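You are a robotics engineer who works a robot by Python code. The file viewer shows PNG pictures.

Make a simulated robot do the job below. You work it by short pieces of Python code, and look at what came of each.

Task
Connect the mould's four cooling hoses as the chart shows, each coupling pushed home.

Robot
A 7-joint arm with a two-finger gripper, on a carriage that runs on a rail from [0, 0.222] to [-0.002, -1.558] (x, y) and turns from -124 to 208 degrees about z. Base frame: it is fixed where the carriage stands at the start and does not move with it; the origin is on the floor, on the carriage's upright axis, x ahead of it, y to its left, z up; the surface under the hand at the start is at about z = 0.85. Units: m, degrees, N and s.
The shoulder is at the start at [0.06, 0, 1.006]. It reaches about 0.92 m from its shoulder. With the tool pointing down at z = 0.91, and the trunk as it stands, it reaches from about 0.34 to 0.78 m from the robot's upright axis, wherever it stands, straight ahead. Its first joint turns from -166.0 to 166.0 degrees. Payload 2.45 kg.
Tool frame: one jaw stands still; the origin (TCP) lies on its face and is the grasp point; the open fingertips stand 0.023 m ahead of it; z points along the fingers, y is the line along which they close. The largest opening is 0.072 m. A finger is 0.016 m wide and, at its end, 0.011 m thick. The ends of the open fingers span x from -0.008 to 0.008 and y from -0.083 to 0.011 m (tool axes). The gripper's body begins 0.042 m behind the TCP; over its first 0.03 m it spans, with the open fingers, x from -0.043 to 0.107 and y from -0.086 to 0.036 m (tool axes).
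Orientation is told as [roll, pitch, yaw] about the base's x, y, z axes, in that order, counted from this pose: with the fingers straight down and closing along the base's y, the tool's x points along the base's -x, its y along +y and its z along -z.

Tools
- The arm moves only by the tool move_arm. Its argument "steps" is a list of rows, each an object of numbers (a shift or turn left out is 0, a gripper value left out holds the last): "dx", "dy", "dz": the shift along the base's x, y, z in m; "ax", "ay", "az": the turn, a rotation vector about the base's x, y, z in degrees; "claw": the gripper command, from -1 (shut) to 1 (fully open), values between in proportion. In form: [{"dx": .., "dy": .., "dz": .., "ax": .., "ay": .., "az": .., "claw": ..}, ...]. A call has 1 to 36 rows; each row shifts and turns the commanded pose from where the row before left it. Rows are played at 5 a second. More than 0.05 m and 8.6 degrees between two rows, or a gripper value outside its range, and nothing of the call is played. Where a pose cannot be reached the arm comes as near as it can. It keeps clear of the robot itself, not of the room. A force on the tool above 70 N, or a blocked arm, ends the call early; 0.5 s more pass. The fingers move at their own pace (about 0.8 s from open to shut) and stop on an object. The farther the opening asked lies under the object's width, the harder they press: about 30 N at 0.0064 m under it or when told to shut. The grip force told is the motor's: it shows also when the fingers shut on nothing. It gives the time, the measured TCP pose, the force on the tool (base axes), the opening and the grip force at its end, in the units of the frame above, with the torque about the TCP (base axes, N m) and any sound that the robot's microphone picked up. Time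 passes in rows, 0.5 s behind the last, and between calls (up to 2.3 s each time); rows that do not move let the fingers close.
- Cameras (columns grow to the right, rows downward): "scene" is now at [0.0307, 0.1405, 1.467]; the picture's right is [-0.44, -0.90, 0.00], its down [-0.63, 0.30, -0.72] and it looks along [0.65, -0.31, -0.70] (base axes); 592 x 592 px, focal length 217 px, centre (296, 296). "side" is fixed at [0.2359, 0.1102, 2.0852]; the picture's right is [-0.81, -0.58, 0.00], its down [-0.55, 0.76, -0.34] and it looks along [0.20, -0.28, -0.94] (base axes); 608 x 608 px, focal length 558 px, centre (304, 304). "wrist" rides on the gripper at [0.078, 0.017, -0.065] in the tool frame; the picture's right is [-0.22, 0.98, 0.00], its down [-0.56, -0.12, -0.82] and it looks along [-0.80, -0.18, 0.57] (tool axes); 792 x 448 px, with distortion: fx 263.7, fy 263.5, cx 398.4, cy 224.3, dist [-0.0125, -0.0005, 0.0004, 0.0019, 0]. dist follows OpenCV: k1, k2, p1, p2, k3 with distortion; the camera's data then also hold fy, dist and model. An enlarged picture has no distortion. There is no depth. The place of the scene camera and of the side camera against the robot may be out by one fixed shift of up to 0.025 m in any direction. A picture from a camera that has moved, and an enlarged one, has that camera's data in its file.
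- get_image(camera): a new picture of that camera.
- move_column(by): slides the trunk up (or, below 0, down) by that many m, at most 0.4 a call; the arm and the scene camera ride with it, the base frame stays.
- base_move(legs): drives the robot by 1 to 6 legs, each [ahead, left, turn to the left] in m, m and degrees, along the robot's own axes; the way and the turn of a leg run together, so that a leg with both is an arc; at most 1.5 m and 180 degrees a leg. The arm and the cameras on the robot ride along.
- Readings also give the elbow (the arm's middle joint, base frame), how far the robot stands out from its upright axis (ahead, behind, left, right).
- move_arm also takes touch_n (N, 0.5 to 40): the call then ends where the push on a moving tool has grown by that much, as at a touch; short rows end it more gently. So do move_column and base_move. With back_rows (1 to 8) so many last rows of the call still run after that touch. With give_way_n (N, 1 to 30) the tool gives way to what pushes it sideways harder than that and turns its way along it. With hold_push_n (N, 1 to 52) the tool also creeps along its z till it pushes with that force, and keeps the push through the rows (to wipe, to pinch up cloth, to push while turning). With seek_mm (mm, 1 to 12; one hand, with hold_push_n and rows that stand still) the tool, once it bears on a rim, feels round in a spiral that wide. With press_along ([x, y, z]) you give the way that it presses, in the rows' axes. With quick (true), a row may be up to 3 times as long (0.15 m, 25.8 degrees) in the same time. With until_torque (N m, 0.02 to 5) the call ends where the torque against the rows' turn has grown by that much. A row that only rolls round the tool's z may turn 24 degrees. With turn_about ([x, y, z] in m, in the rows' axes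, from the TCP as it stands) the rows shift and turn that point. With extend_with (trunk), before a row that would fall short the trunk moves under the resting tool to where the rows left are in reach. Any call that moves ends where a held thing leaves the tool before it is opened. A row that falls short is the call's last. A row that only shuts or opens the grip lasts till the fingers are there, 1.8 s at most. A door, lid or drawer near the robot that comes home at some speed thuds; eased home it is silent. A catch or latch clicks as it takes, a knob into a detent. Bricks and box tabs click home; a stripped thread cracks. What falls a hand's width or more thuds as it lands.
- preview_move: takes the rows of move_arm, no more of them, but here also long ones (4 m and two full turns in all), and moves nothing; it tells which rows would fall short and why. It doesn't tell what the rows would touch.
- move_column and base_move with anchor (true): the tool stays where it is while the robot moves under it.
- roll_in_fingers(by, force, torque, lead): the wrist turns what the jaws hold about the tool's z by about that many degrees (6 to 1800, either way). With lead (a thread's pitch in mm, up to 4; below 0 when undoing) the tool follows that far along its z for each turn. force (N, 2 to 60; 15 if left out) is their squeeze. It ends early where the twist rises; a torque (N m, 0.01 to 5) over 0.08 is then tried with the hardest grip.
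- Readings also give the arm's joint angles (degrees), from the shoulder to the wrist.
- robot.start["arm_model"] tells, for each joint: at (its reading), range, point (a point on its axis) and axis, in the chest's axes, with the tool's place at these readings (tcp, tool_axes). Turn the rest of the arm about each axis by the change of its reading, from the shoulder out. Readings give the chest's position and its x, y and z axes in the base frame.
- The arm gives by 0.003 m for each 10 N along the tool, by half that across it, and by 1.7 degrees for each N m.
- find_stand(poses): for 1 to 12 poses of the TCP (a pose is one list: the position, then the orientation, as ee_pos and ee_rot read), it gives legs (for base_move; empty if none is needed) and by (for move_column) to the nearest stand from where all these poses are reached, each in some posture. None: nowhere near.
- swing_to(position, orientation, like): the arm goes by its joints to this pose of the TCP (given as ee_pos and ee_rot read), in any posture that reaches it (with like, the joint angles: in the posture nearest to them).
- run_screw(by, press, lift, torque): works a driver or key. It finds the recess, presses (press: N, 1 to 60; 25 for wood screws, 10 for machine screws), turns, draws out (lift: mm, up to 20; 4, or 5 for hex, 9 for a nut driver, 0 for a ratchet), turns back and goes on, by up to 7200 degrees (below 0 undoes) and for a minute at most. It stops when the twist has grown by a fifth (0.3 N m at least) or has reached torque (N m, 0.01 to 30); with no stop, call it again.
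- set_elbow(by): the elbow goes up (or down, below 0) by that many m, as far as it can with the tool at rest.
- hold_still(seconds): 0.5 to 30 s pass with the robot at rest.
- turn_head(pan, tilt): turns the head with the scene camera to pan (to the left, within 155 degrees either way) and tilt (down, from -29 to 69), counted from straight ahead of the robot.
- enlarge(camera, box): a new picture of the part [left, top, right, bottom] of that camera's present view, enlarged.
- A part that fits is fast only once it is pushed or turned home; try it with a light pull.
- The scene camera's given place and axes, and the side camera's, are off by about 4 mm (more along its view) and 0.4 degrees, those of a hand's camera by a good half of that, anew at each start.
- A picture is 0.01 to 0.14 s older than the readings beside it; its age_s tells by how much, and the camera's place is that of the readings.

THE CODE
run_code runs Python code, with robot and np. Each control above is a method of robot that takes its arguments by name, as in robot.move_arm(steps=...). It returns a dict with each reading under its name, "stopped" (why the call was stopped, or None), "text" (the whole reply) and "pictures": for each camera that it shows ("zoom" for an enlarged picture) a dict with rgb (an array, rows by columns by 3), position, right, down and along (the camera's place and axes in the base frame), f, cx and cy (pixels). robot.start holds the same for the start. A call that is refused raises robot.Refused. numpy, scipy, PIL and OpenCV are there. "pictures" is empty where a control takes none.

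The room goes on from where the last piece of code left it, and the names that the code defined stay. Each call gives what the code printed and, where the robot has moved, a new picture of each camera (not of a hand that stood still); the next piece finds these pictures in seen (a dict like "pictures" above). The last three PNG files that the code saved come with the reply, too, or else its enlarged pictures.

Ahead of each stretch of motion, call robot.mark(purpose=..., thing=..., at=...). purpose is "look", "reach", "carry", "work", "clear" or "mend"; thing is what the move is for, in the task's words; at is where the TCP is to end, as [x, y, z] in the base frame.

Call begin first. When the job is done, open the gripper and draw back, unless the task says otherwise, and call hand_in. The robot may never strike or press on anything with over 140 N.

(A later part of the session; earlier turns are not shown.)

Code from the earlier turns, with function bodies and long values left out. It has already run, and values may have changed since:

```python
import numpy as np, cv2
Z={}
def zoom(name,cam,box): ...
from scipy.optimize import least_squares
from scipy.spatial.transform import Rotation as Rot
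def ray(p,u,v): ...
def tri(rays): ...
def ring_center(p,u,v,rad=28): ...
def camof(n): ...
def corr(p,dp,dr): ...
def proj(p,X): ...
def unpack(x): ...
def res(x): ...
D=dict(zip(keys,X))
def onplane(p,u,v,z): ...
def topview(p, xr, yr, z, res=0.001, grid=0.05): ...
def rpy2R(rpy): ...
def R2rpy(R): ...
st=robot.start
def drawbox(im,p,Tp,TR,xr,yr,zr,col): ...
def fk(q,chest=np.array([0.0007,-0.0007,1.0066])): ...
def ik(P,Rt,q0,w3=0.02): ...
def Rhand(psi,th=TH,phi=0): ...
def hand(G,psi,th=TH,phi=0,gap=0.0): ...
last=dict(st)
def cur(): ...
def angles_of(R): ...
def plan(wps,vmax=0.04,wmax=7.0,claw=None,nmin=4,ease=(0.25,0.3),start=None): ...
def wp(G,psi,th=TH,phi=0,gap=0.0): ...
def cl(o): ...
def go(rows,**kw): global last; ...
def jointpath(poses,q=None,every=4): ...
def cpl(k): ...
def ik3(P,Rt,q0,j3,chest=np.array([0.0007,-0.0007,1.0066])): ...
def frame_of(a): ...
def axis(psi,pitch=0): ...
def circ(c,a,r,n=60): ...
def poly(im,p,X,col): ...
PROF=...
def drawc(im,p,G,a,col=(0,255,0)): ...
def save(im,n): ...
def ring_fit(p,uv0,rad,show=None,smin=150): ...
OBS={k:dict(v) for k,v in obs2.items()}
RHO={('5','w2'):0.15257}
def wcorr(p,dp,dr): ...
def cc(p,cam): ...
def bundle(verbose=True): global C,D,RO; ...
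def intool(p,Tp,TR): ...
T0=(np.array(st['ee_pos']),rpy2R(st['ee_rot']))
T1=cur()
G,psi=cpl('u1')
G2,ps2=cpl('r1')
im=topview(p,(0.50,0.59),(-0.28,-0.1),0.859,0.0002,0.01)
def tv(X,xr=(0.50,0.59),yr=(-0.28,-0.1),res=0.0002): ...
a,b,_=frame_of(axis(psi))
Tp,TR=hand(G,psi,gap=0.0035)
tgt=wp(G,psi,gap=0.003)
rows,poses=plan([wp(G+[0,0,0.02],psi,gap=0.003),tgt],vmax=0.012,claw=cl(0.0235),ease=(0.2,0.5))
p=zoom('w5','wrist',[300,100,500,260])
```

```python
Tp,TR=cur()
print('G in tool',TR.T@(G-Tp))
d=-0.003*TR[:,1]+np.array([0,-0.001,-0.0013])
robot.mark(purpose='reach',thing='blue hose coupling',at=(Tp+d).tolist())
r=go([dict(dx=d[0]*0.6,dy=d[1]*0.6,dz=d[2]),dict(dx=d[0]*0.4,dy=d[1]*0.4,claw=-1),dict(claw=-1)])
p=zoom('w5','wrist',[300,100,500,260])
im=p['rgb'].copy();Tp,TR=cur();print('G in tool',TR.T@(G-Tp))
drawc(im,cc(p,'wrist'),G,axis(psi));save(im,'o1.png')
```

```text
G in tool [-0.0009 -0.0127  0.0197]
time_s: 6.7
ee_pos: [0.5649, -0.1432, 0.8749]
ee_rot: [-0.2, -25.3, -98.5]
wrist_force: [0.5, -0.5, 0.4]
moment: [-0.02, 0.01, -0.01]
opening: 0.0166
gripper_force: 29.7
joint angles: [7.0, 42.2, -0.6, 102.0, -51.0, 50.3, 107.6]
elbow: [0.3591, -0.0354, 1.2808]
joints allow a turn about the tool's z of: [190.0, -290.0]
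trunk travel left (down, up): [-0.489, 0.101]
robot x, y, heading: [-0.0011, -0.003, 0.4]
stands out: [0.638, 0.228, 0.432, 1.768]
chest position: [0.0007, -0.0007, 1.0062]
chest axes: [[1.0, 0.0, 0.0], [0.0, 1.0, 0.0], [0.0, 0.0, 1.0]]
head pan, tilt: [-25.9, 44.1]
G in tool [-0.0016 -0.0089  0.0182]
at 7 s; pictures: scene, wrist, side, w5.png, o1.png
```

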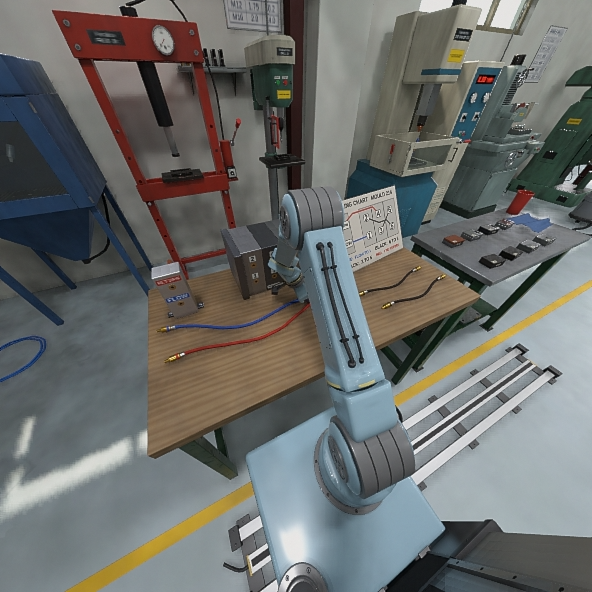

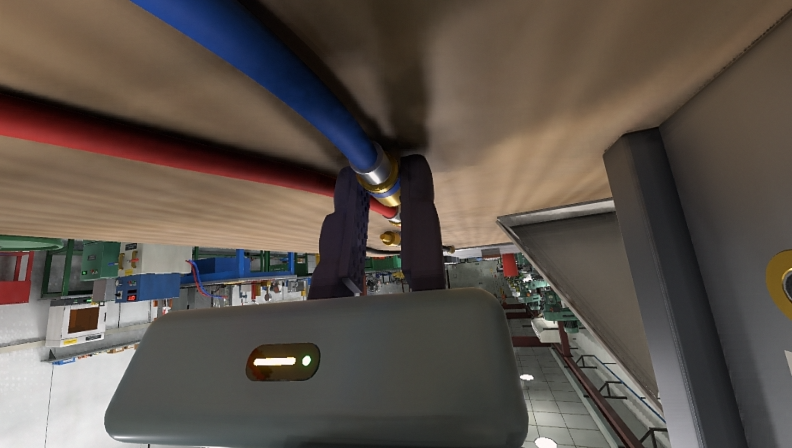

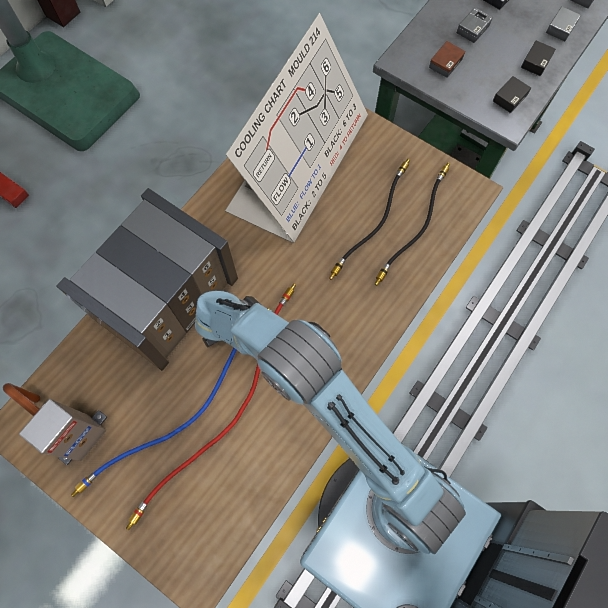

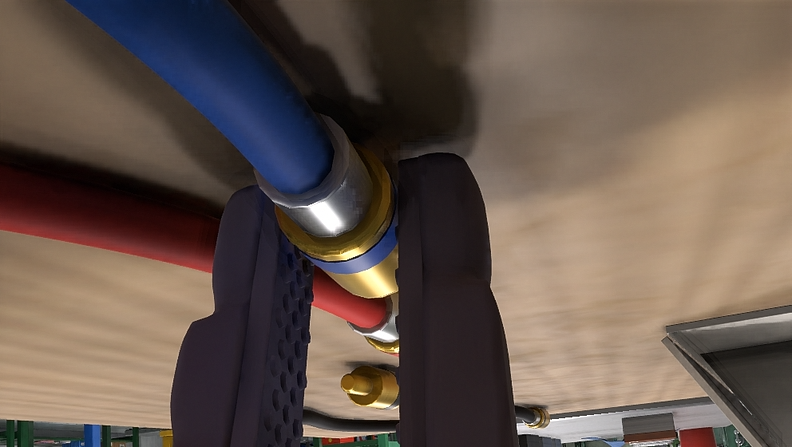

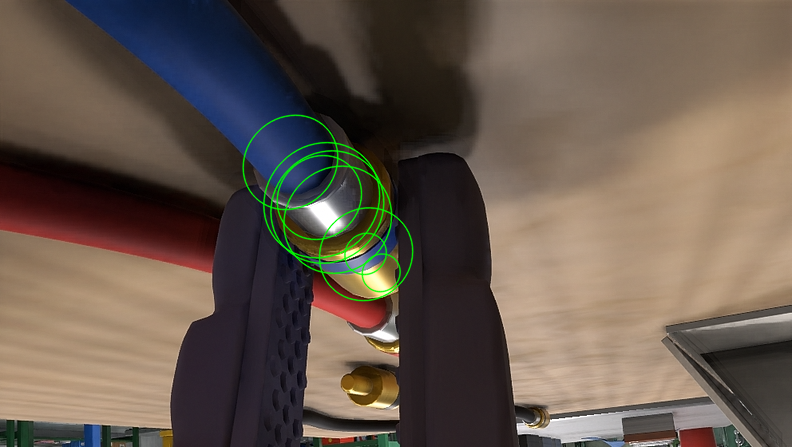

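```python
# keep track of the commanded pose
CMD=[np.array([0.5677,-0.1453,0.8755])+np.array([0.0007,0.0008,0.0013])+d, Rhand(-98.75,25.1,0)]
print(CMD[0],cur()[0])
def go(rows,quiet=False,**kw):
    global last
    for i in range(0,len(rows),36):
        ch=rows[i:i+36];r=robot.move_arm(steps=ch,**kw);last=r
        for w in ch:
            CMD[0]=CMD[0]+[w.get('dx',0),w.get('dy',0),w.get('dz',0)]
            CMD[1]=Rot.from_rotvec([w.get('ax',0),w.get('ay',0),w.get('az',0)],degrees=True).as_matrix()@CMD[1]
        if r['stopped'] or 'hold_push_n' in kw:
            CMD[0],CMD[1]=cur()
            if r['stopped']: break
    skip=('elbow','trunk','robot x','stands','chest','head')
    print('\n'.join(l for l in r['text'].split('\n') if not l.startswith(skip)))
    print('stopped:',r['stopped'],'| meas-cmd',cur()[0]-CMD[0],Rot.from_matrix(cur()[1]@CMD[1].T).as_rotvec(degrees=True).round(2));return r
def P(wps,**kw): return plan(wps,start=(CMD[0].copy(),CMD[1].copy()),**kw)
rows,poses=P([wp((0.553,-0.158,0.895),-97),wp((0.535,-0.205,0.975),-75)],vmax=0.025,wmax=5)
robot.mark(purpose='carry',thing='blue hose coupling to port 1',at=hand((0.655,0.0088,0.9144),0)[0].tolist())
r=go(rows)
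```

```text
[ 0.5654 -0.145   0.8755] [ 0.5649 -0.1432  0.8749]
time_s: 8.7
ee_pos: [0.5414, -0.1951, 0.9901]
ee_rot: [0.0, -25.2, -75.0]
wrist_force: [-0.2, 0.2, -0.5]
moment: [-0.02, 0.0, -0.05]
opening: 0.0166
gripper_force: 29.5
joint angles: [17.4, 26.8, 3.7, 106.9, -50.6, 46.6, 77.2]
joints allow a turn about the tool's z of: [250.0, -260.0]
stopped: None | meas-cmd [-0.0003  0.0002 -0.0012] [-0.19 -0.05 -0.  ]
at 9 s; pictures: scene, wrist, side
```

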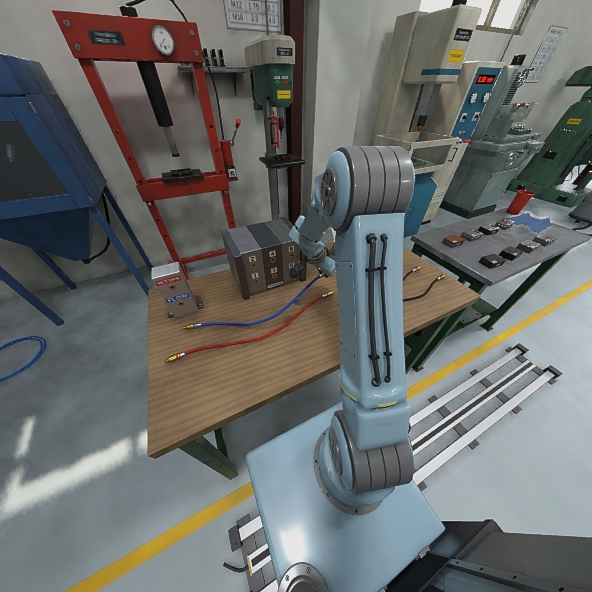

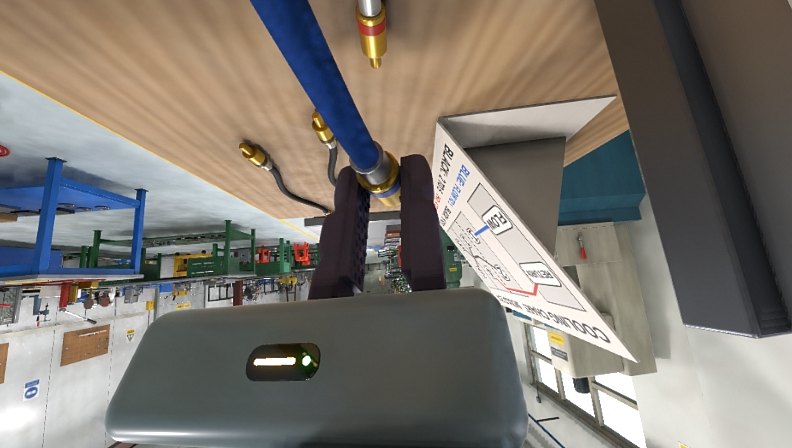

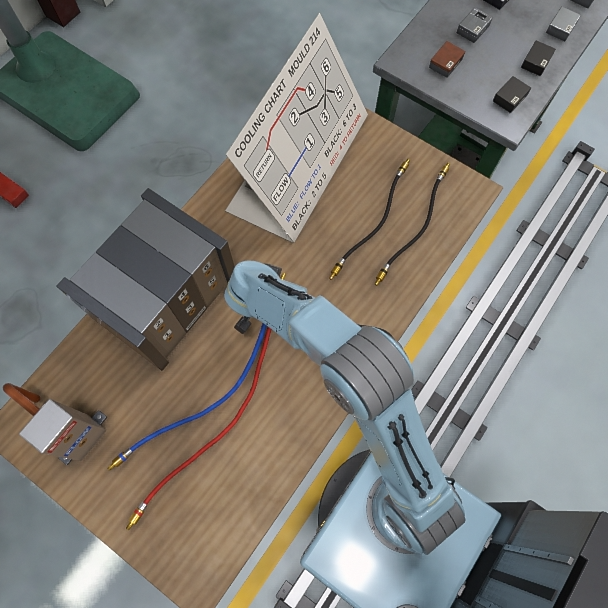

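```python
p=zoom('w6','wrist',[330,120,450,230])
p=zoom('c6','scene',[250,235,350,335])
def top(name='top.png',xr=(0.25,0.80),yr=(-0.55,0.45),z=0.859):
    p=robot.get_image(camera='side')['pictures']['side'];Z['side_now']=p
    im=topview(cc(p,'side'),xr,yr,z,0.001,0.05);save(im,name)
top()
```

```text
at 9 s; pictures: w6.png, c6.png, top.png
```

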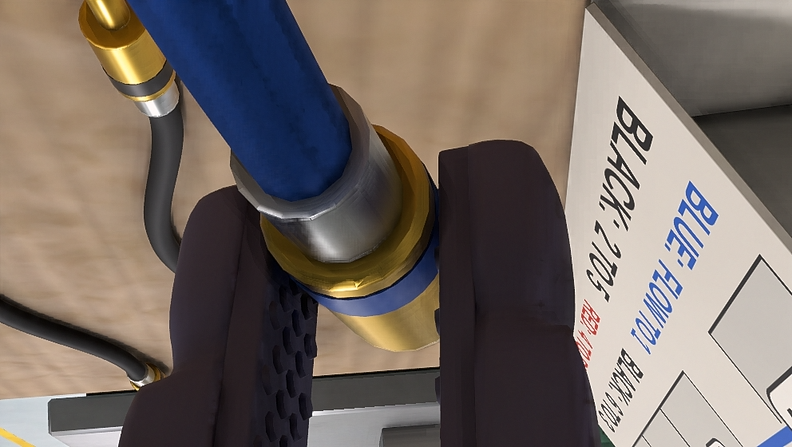

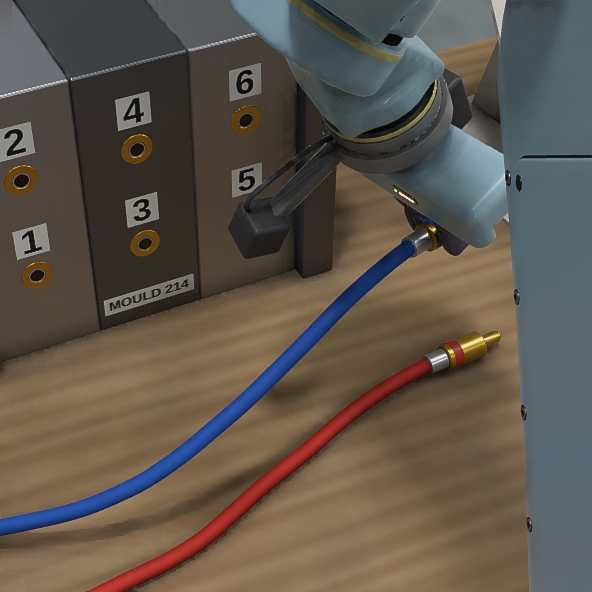

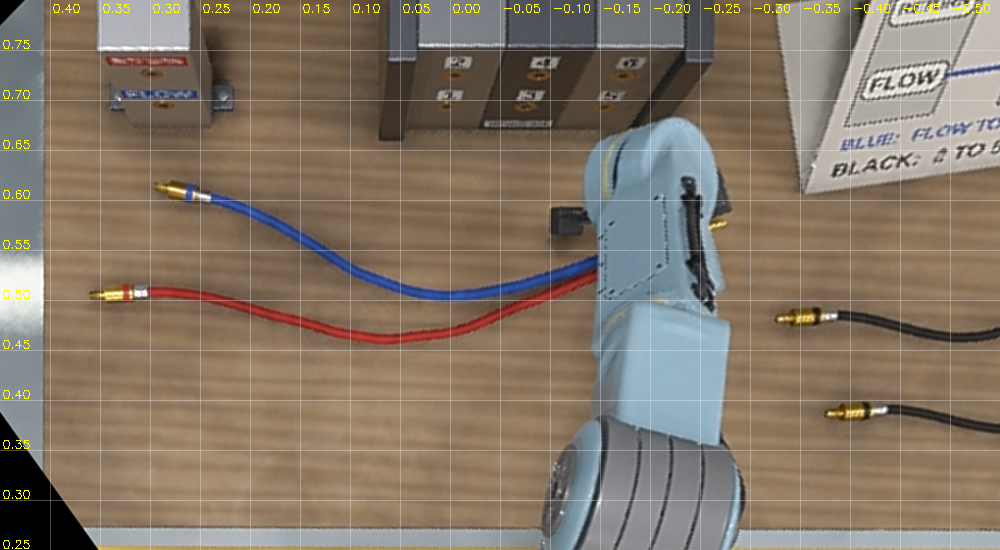

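```python
p=zoom('s6','side',[232,225,334,327])
def circ_res(p,G,a,s_,r_,pts):
    uv=proj(p,circ(G+a*s_,a,r_,240));out=[]
    for q in pts:
        d=np.linalg.norm(uv-q,axis=1);i=min(d.argmin(),len(uv)-2);t=uv[i+1]-uv[i];t/=np.linalg.norm(t)
        out.append(t[0]*(q[1]-uv[i][1])-t[1]*(q[0]-uv[i][0]))
    return np.array(out)
Tp,TR=cur()
Gt=np.array([-0.001,-0.008,0.018]);G0=Tp+TR@Gt
for pitch,n in((0,'o1.png'),(10,'o2.png')):
    p=cc(Z['w6'],'wrist');im=p['rgb'].copy();drawc(im,p,G0,axis(-75,pitch));save(im,n)
```

```text
at 9 s; pictures: s6.png, o1.png, o2.png
```

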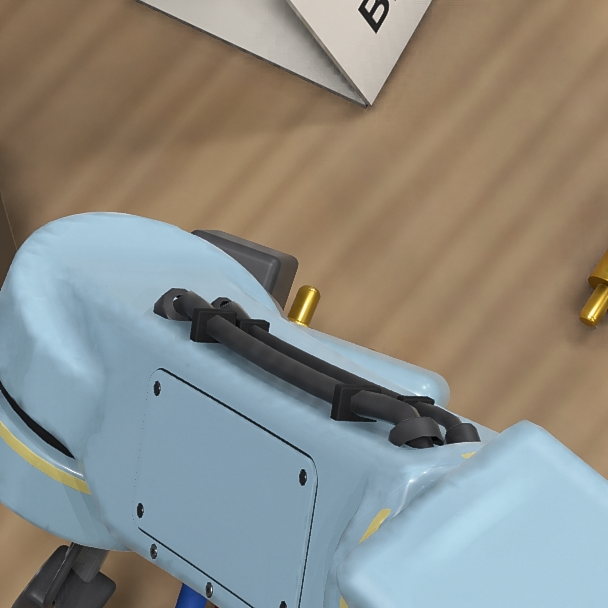

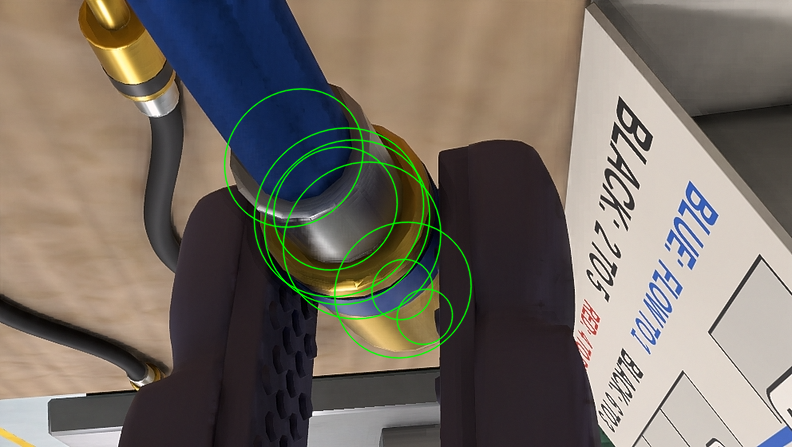

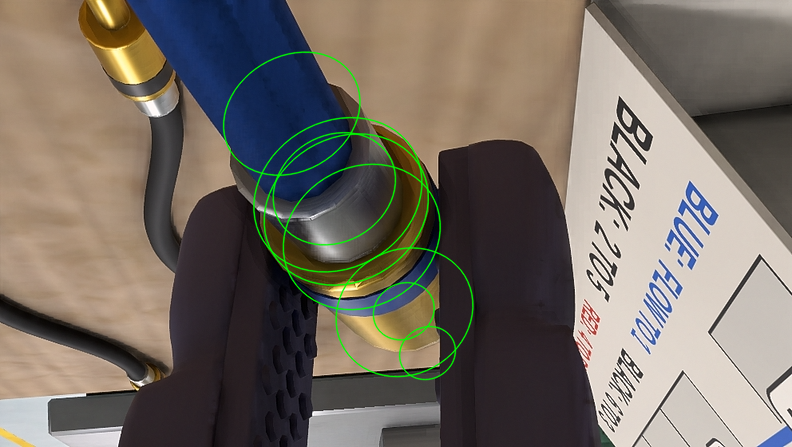

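```python
def crop(p,box,k):
    x0,y0,x1,y1=box;q=dict(p)
    q['rgb']=cv2.resize(np.ascontiguousarray(p['rgb'][y0:y1,x0:x1]),None,fx=k,fy=k,interpolation=cv2.INTER_CUBIC)
    q['f']=p['f']*k;q['cx']=(p['cx']-x0+0.5)*k-0.5;q['cy']=(p['cy']-y0+0.5)*k-0.5;return q
def bright(im,g=0.7): return (255*(im/255.)**g).astype(np.uint8)
Z['w6c']=crop(Z['w6'],(200,60,500,380),3);save(bright(Z['w6c']['rgb']),'o1.png')
Z['w1c']=crop(Z['w1'],(230,20,490,340),3);save(bright(Z['w1c']['rgb']),'o2.png')
Z['w_rbc']=crop(Z['w_rb'],(430,170,680,300),4);save(bright(Z['w_rbc']['rgb']),'o3.png')
T6=cur()
```

```text
at 9 s; pictures: o1.png, o2.png, o3.png
```

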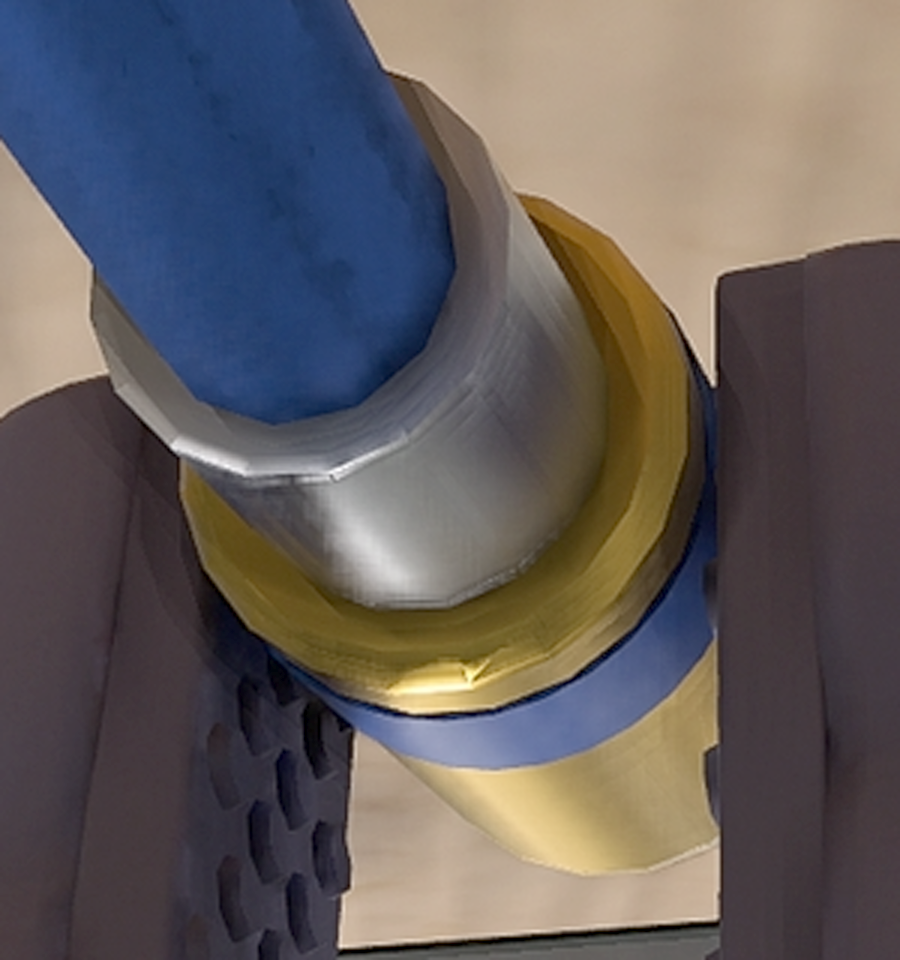

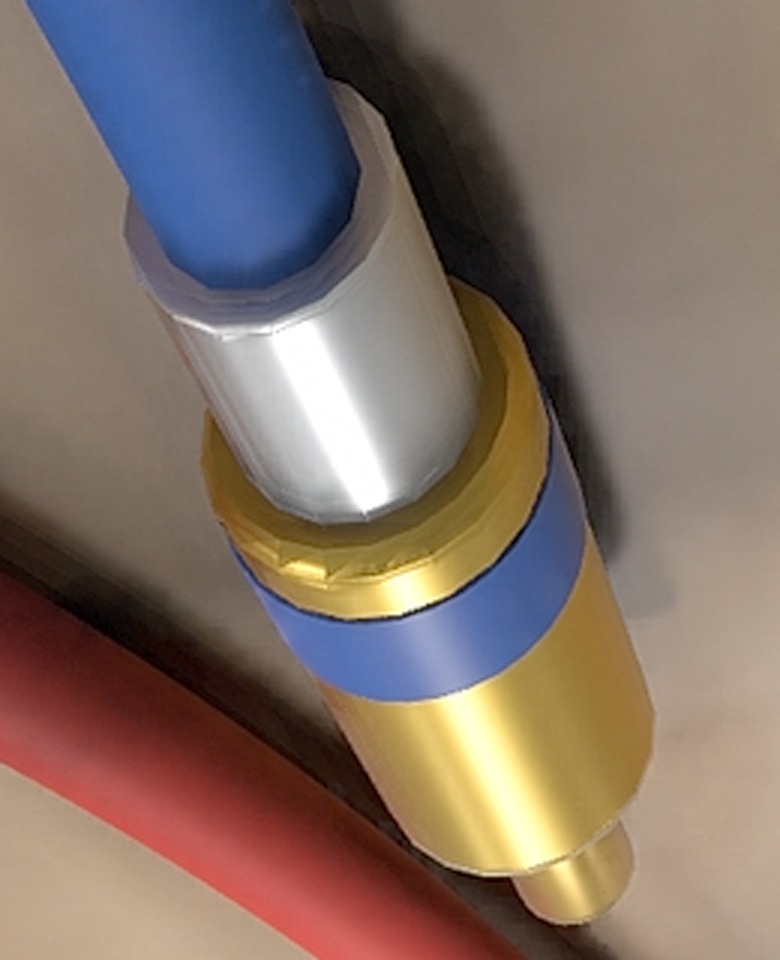

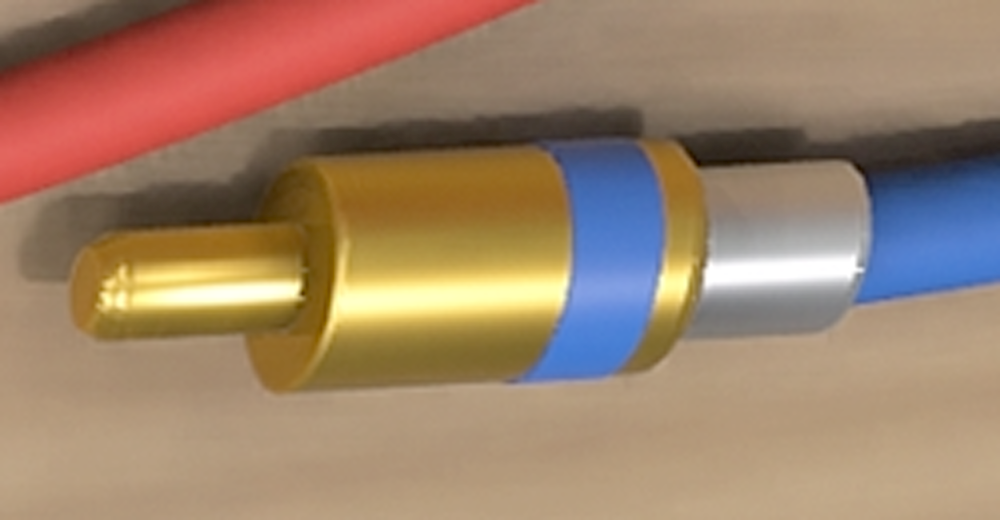

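```python
E6={'fer':[(91,315),(115,392),(172,448),(245,475),(333,478),(408,440),(470,382),(503,300),(507,215),(478,135),(420,80)],
'jun':[(315,587),(375,606),(447,606),(520,575),(580,510),(605,440),(603,370)],
'b0':[(330,692),(380,711),(450,715),(520,697),(590,662),(650,605),(690,540)],
'b1':[(400,755),(450,767),(510,768),(580,752),(640,717),(690,672)],
'sh':[(525,860),(585,874),(650,871),(712,848)]}
E1={'fer':[(124,232),(138,278),(172,314),(220,333),(275,332),(325,306),(366,265),(390,210),(392,155),(375,110),(345,84)],
'jun':[(245,470),(272,503),(320,520),(368,518),(415,498),(455,462),(476,415)],
'b0':[(250,573),(290,605),(340,620),(400,617),(460,590),(510,545),(542,490)],
'b1':[(310,668),(350,694),(400,702),(460,692),(520,660),(565,605),(584,550)],
'sh':[(420,845),(460,868),(510,876),(560,862),(610,825),(642,780),(654,730)],
'tip':[(530,910),(560,924),(595,918),(622,895),(633,865)]}
Erb={'fer':[(845,162),(866,185),(872,225),(864,275),(848,315),(825,332)],
'b0':[(640,143),(660,180),(665,230),(655,295),(635,352),(615,372)],
'b1':[(545,146),(566,185),(572,240),(563,300),(540,360),(515,381)],
'sh':[(300,158),(328,185),(338,240),(333,310),(315,365),(285,391),(255,375),(247,345),(262,210)],
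'tip':[(125,232),(135,270),(128,320),(105,338)]}
PR={'fer':[-0.0255,0.0065],'jun':[-0.013,0.0065],'b0':[-0.009,0.0091],'b1':[-0.003,0.0091],'sh':[0.0168,0.009],'tip':[0.031,0.004]}
def cres(p,G,a,E,PRx=None):
    PRx=PRx or PR
    return np.concatenate([circ_res(p,G,a,*PRx[k],np.array(v,float)) for k,v in E.items()])
def f(x):
    PRx={'fer':[x[0],x[1]],'jun':[x[2],x[1]],'b0':[x[3],x[5]+0.0001],'b1':[x[4],x[5]+0.0001],'sh':[0.017,x[5]],'tip':[x[6],x[7]]}
    Ga,aa=x[8:11],axis(x[11]*1000,x[12]*1000);Gb,ab=x[13:16],axis(x[16]*1000,x[17]*1000)
    return np.r_[cres(cc(Z['w1c'],'wrist'),Ga,aa,E1,PRx)/3,cres(cc(Z['w_rbc'],'wrist'),Ga+x[18:21],aa,Erb,PRx)/3,cres(cc(Z['w6c'],'wrist'),Gb,ab,E6,PRx)/3,x[18:21]/0.001]
x0=np.r_[-0.0255,0.0065,-0.013,-0.009,-0.003,0.009,0.031,0.004,G,psi/1000,0,G0,-0.075,0,0,0,0]
s=least_squares(f,x0,x_scale=0.001,loss='soft_l1',diff_step=None)
x=s.x;print(s.cost,len(s.fun),x[:8]*1000,x[8:11],x[11:13]*1000,x[13:16],x[16:18]*1000,x[18:]*1000)
Tp,TR=T6
print('G tool',TR.T@(x[13:16]-Tp),'axis tool',TR.T@axis(*(x[16:18]*1000)))
tipW=x[13:16]+0.033*axis(*(x[16:18]*1000));print('tip in side zoom',proj(cc(Z['s6'],'side'),tipW))
```

```text
16.134353551579004 113 [-24.7553   6.5465 -12.1792  -7.9285  -0.8059   8.8601  30.9036   4.4204] [ 0.5549 -0.1502  0.8593] [-98.9855  -0.1002] [ 0.5362 -0.2032  0.9741] [-75.1882   0.2958] [ 0.2941 -0.6346 -0.1068]
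G tool [ 0.001  -0.0072  0.0172] axis tool [-0.907  -0.0033  0.4211]
tip in side zoom [308.1186 292.4483]
at 9 s; pictures: none, as the robot has not moved
```

```python
import time
PR={'fer':[x[0],x[1]],'jun':[x[2],x[1]],'b0':[x[3],x[5]+0.0001],'b1':[x[4],x[5]+0.0001],'sh':[0.017,x[5]],'tip':[x[6],x[7]]}
PROF=[tuple(v) for v in PR.values()]
def camB(p): return np.array([p['right'],p['down'],p['along']]).T
pc=cc(Z['w6'],'wrist');HELD=(camB(pc).T@(x[13:16]-pc['position']),camB(pc).T@axis(*(x[16:18]*1000)))   # coupling in camera axes
REF=HELD
print(HELD,'G in commanded tool',CMD[1].T@(x[13:16]-CMD[0]))
RB=0.0075;ZC=0.018
tgt=wp((0.672-0.033-0.016,0.0088,0.9144),-0.2)
rows,poses=P([wp((0.550,-0.125,0.968),-38),wp((0.592,-0.02,0.93),-6),tgt],vmax=0.03,wmax=6,ease=(0.2,0.4))
print(len(rows));jointpath(poses)
r=go(rows)
p=zoom('w7','wrist',[330,120,450,230])
```

```text
(array([-0.0068, -0.0205,  0.1185]), array([0.1982, 0.1581, 0.9674])) G in commanded tool [ 0.0017 -0.0074  0.0182]
17
0 [ 0.542 -0.193  0.991] [ 18.  26.   4. 108. -50.  46.  76.] 0.0
4 [ 0.544 -0.151  0.989] [ 18.  24.   9. 113. -51.  36.  67.] 0.0
8 [ 0.553 -0.091  0.979] [ 19.  23.  15. 117. -51.  26.  55.] 0.0
12 [ 0.582 -0.017  0.949] [ 17.  29.  20. 116. -52.  20.  45.] 0.0
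16 [0.615 0.016 0.931] [ 14.  34.  22. 110. -52.  20.  39.] 0.0
time_s: 12.7
ee_pos: [0.616, 0.0161, 0.9282]
ee_rot: [-0.2, -25.1, -0.1]
wrist_force: [0.8, 0.5, -0.5]
moment: [0.01, -0.02, 0.01]
opening: 0.0166
gripper_force: 30.1
joint angles: [16.7, 35.0, 25.6, 109.8, -58.5, 22.4, 43.7]
joints allow a turn about the tool's z of: [250.0, -220.0]
stopped: None | meas-cmd [ 0.0006 -0.0002 -0.0025] [-0.18 -0.1   0.02]
at 13 s; pictures: scene, wrist, side, w7.png
```

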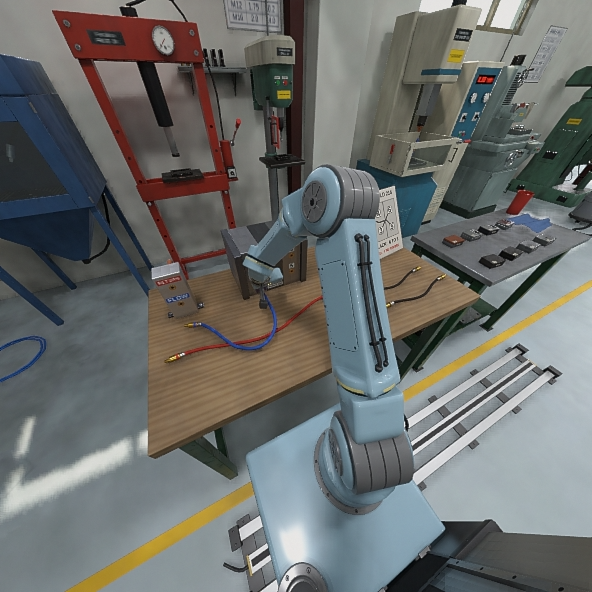

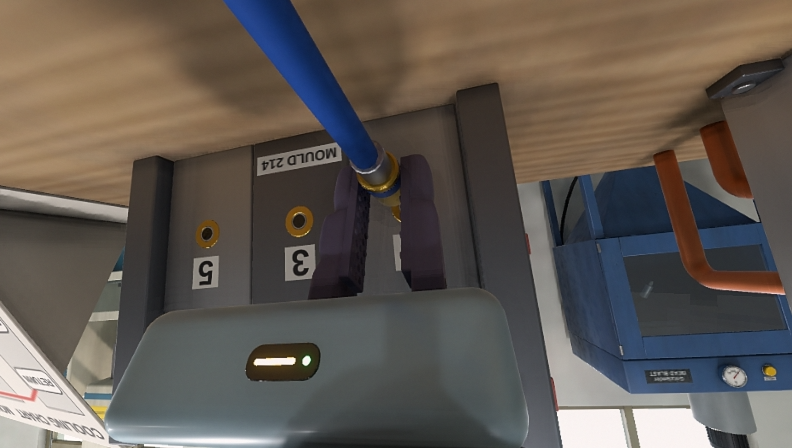

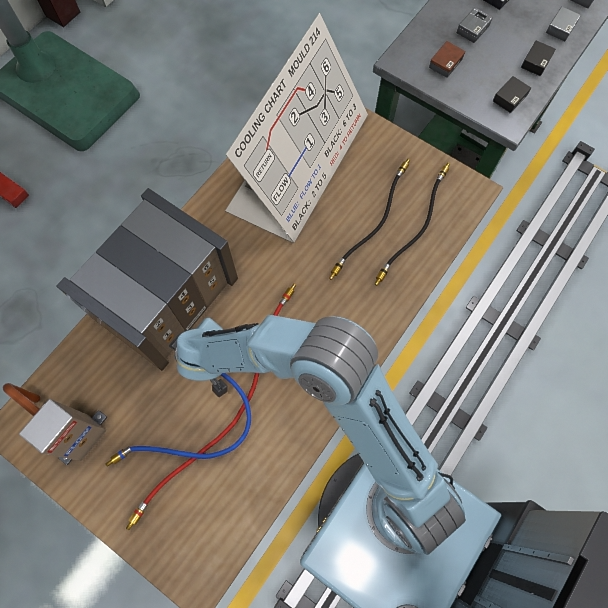

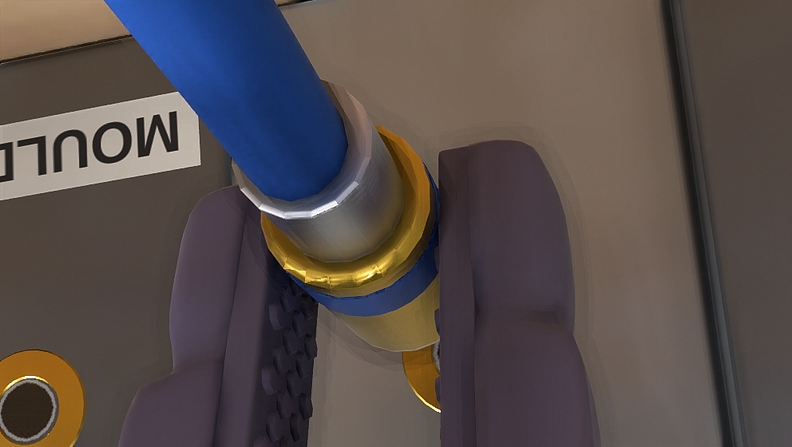

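```python
p=zoom('w8','wrist',[180,170,330,270])
for k in '35':
    uv=proj(cc(p,'wrist'),D[k]);c,rho,e=ring_fit(p,uv,85);print(k,uv,c,rho,e)
    OBS[k]['w8']=tuple(c);RHO[(k,'w8')]=rho
bundle(False)
def held(p=None):
    pc=cc(p if p is not None else Z['w7'],'wrist');return pc['position']+camB(pc)@HELD[0],camB(pc)@HELD[1]
def ov(name,k,out='o1.png'):
    pc=cc(Z[name],'wrist');im=bright(pc['rgb']);Gh,ah=held(Z[name]);drawc(im,pc,Gh,ah)
    for kk in '123456FR':
        for r_ in(0.0055,RO): poly(im,pc,circ(D[kk],[1,0,0],r_),(255,0,255))
    save(im,out);tip=Gh+0.033*ah
    print('G',Gh,'heading',np.degrees(np.arctan2(ah[1],ah[0])).round(2),'pitch',np.degrees(np.arcsin(ah[2])).round(2),'port-tip',D[k]-tip)
    return Gh,ah
ov('w7','1')
print('cam-derived TCP',Z['w7']['position']-cur()[1]@np.array([0.078,0.017,-0.065]),cur()[0],CMD[0])
```

```text
3 [591.6154 227.5704] [596.3945 227.5971] 0.06576516944174286 0.0062063207370082595
5 [182.5648 283.6932] [183.8659 284.5069] 0.0658018769335252 0.004470954022183849
17.34300601798887 0.010474342355178485 [[ 0.0031  0.0086 -0.0135]
 [ 0.001  -0.0005 -0.0002]
 [ 0.0015  0.0024 -0.0025]
 [-0.0009  0.0008 -0.0002]
 [-0.0003 -0.0018 -0.0001]
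 [-0.0011  0.0002 -0.0061]
 [-0.0016  0.0003  0.0021]]
1 [0.6709 0.0094 0.9163] [[0.2, -0.2], [-0.1, -0.0], [0.6, 0.1]]
2 [0.6709 0.0094 0.9912] [[0.0, -0.0], [-0.0, -0.0], [0.4, 0.3]]
3 [ 0.6707 -0.0656  0.9163] [[-0.1, -0.1], [0.2, 0.0], [0.3, 0.4], [-0.3, 0.0]]
4 [ 0.6707 -0.0657  0.9913] [[-0.1, 0.0], [0.1, 0.3], [0.1, 0.4]]
5 [ 0.6705 -0.1406  0.9164] [[-0.1, 0.0], [0.2, -0.0], [0.4, -0.1], [-0.2, -0.3], [-0.0, -0.3]]
6 [ 0.6705 -0.1406  0.9913] [[-0.1, -0.0], [0.1, 0.0], [0.2, -0.1]]
F [0.6718 0.2795 0.9159] [[-0.1, 0.0], [0.1, 0.0], [0.2, -0.1]]
R [0.6718 0.2796 0.9909] [[0.0, -0.1], [-0.1, 0.0], [0.0, -0.1]]
G [0.6218 0.0069 0.9147] heading -0.12 pitch 0.13 port-tip [0.0161 0.0026 0.0015]
cam-derived TCP [0.616  0.0151 0.9294] [0.616  0.0161 0.9282] [0.6154 0.0163 0.9307]
at 13 s; pictures: w8.png, o1.png
```

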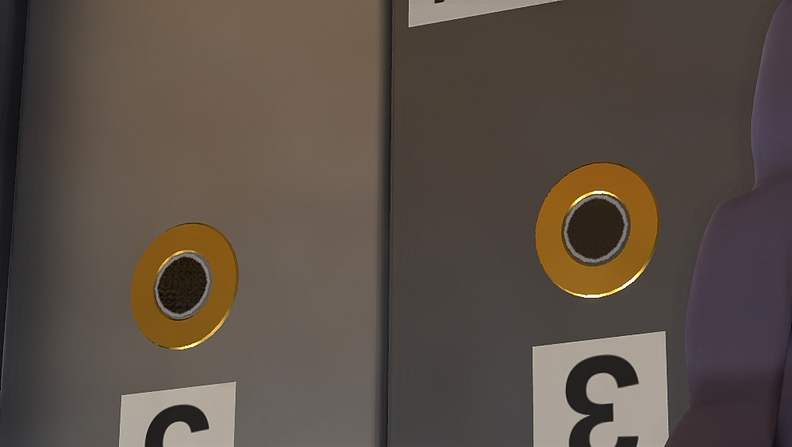

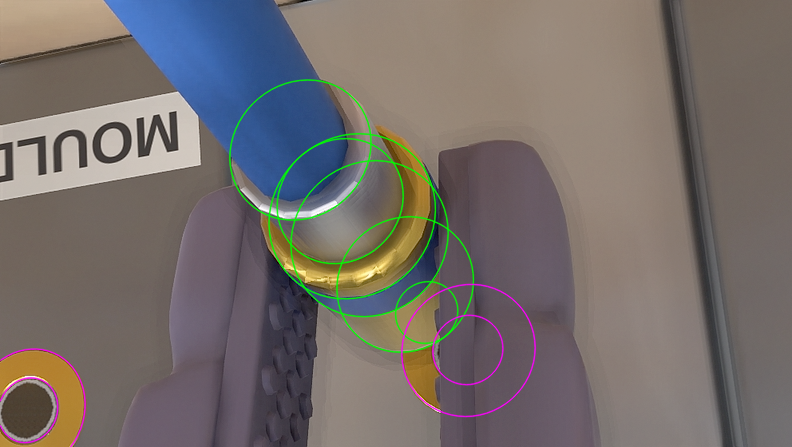

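```python
x_before=CMD[0].copy();m_before=cur()[0]
rows=[dict(dx=0.004,dy=0.0013,dz=0.0008),dict(dx=0.004,dy=0.0013,dz=0.0007)]+[dict(dx=0.004)]*2+[dict(dx=0.003)]*6
robot.mark(purpose='work',thing='push blue coupling home in port 1',at=(CMD[0]+[0.033,0.0026,0.0015]).tolist())
r=go(rows,touch_n=12)
print('advance',cur()[0]-m_before)
p=zoom('w9','wrist',[330,120,450,230]);ov('w9','1')
```

```text
time_s: 15.2
ee_pos: [0.6419, 0.0199, 0.9322]
ee_rot: [-0.2, -24.6, -0.3]
wrist_force: [-1.1, 1.5, -0.2]
moment: [-0.01, -0.03, 0.01]
opening: 0.0166
gripper_force: 29.8
joint angles: [17.1, 38.1, 27.8, 103.7, -56.5, 27.3, 38.2]
joints allow a turn about the tool's z of: [250.0, -220.0]
stopped in row 10: the force on the tool changed by as much as was asked; the commanded pose now lies on the row's line, as far along as the tool got
stopped: stopped in row 10: the force on the tool changed by as much as was asked; the commanded pose now lies on the row's line, as far along as the tool got | meas-cmd [0. 0. 0.] [0. 0. 0.]
advance [0.0259 0.0038 0.004 ]
G [0.6485 0.013  0.9171] heading -0.36 pitch -0.41 port-tip [-0.0106 -0.0033 -0.0006]
at 15 s; pictures: scene, wrist, side, w9.png, o1.png
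```

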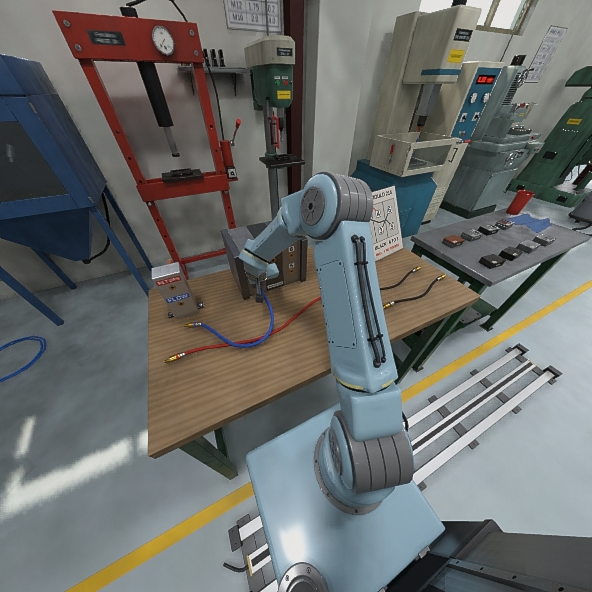

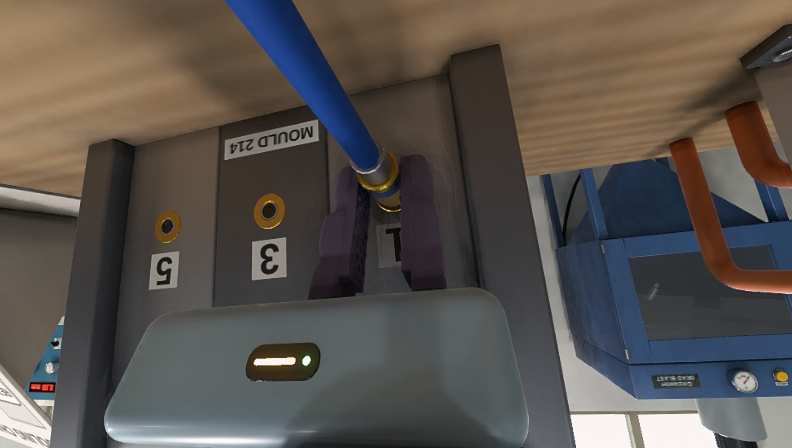

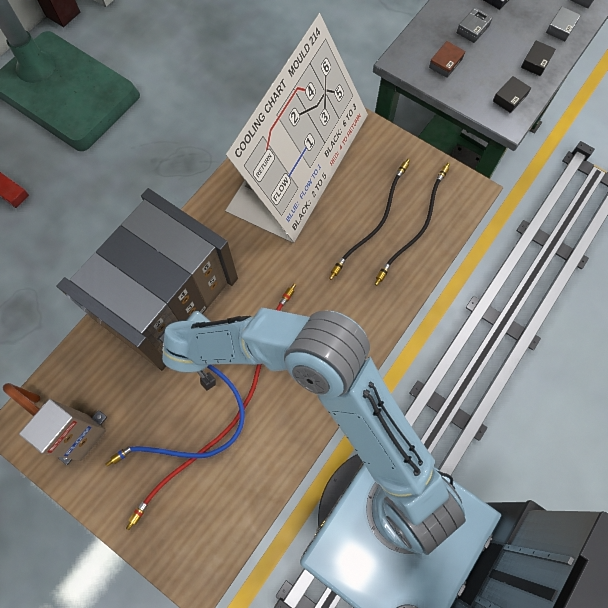

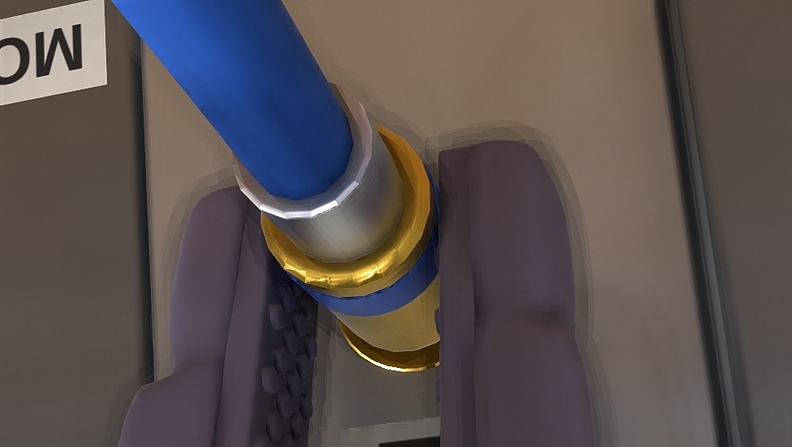

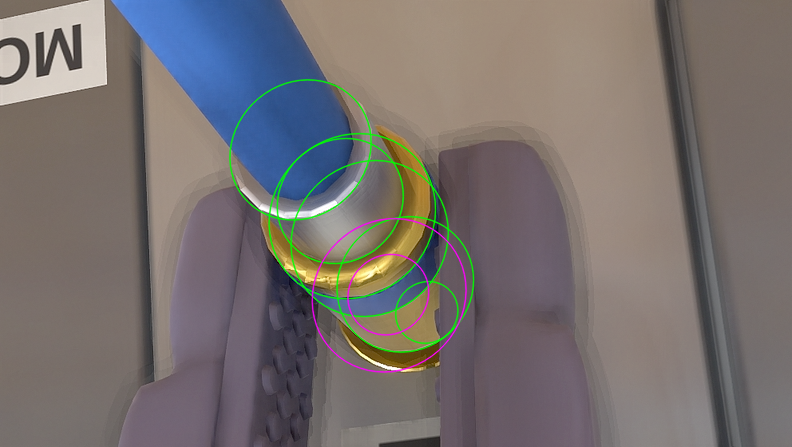

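```python
m1=cur()[0]
r=go([dict(dx=0)]*5,hold_push_n=28,press_along=[1,0,0])
print('advance',cur()[0]-m1)
p=zoom('w9','wrist',[330,120,450,230]);ov('w9','1')
```

```text
time_s: 16.4
ee_pos: [0.6471, 0.019, 0.9317]
ee_rot: [0.0, -24.6, -0.6]
wrist_force: [-20.6, 0.3, -0.4]
mean force: [-14.4, 1.09, 0.06]
moment: [0.01, 0.31, -0.08]
opening: 0.0166
gripper_force: 29.6
joint angles: [17.2, 39.0, 28.2, 102.3, -56.0, 28.3, 37.1]
joints allow a turn about the tool's z of: [250.0, -220.0]
heard: snap
stopped: None | meas-cmd [0. 0. 0.] [0. 0. 0.]
advance [ 0.0052 -0.0009 -0.0005]
G [0.6532 0.0102 0.9174] heading -0.48 pitch -0.64 port-tip [-0.0153 -0.0006 -0.0008]
at 17 s; pictures: scene, wrist, side, w9.png, o1.png
```

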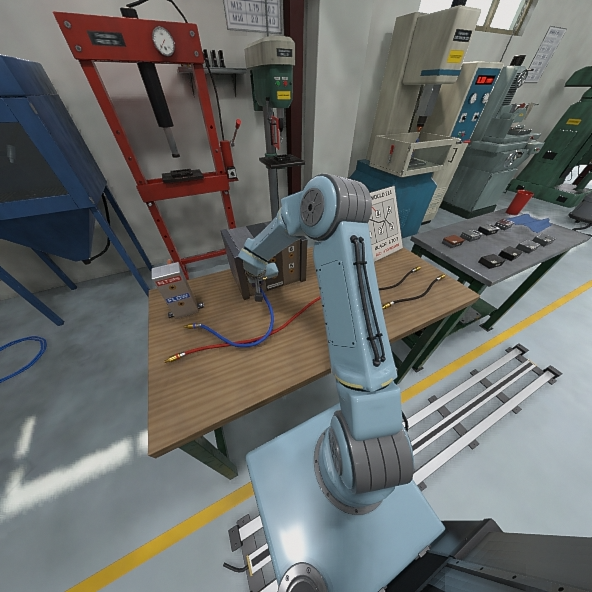

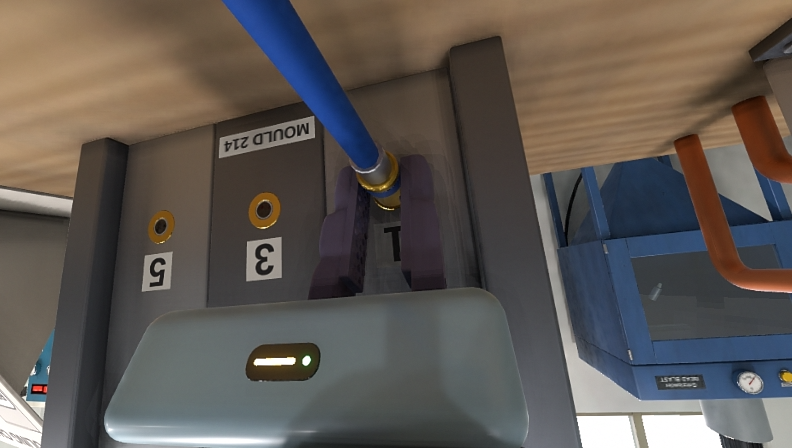

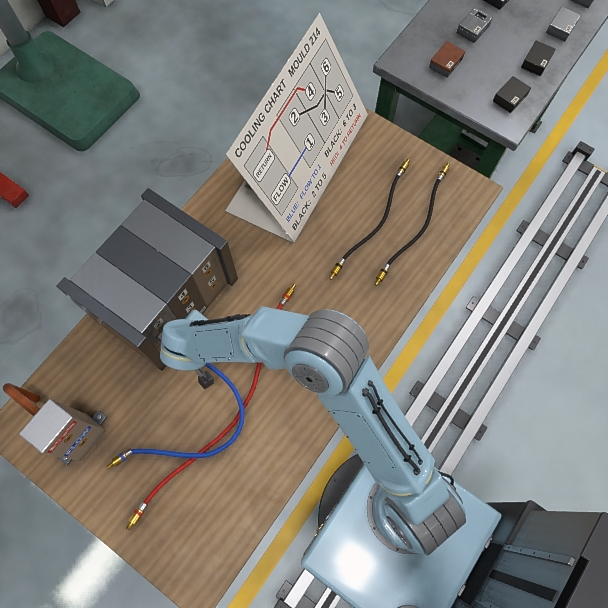

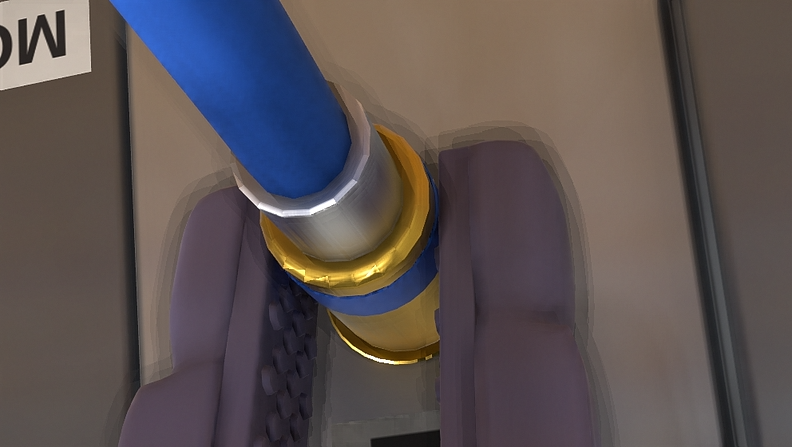

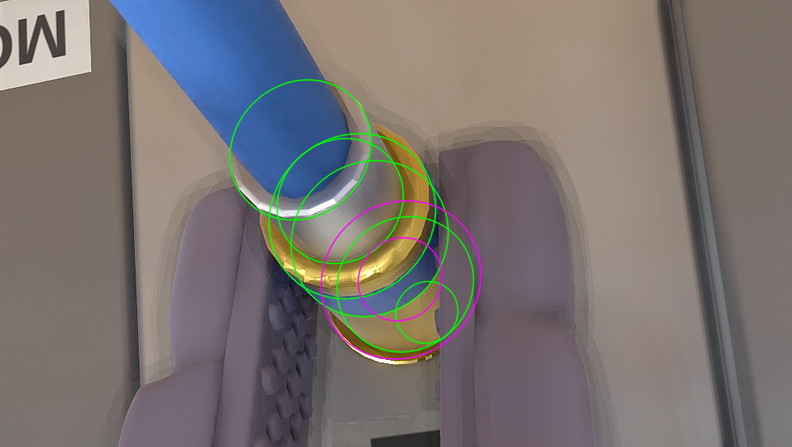

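```python
m1=cur()[0];CMD[0]=CMD[0]+[0.0037,0,-0.001]
robot.mark(purpose='work',thing='light pull on blue coupling in port 1',at=m1.tolist())
r=go([dict(dx=-0.0027,dz=0.0007),dict(dx=-0.0026,dz=0.0006)])
print('advance',cur()[0]-m1)
top()
p=zoom('s7','side',[70,405,172,507])
```

```text
time_s: 17.8
ee_pos: [0.6471, 0.0188, 0.9317]
ee_rot: [-0.3, -24.5, -0.2]
wrist_force: [-8.1, 1.3, -3.8]
moment: [0.03, 0.15, -0.06]
opening: 0.0166
gripper_force: 29.8
joint angles: [17.2, 38.8, 28.2, 102.5, -56.0, 28.2, 36.8]
joints allow a turn about the tool's z of: [250.0, -220.0]
stopped: None | meas-cmd [ 0.0016 -0.0002 -0.0003] [-0.27  0.1   0.28]
advance [ 0.     -0.0002  0.    ]
at 19 s; pictures: scene, wrist, side, top.png, s7.png
```

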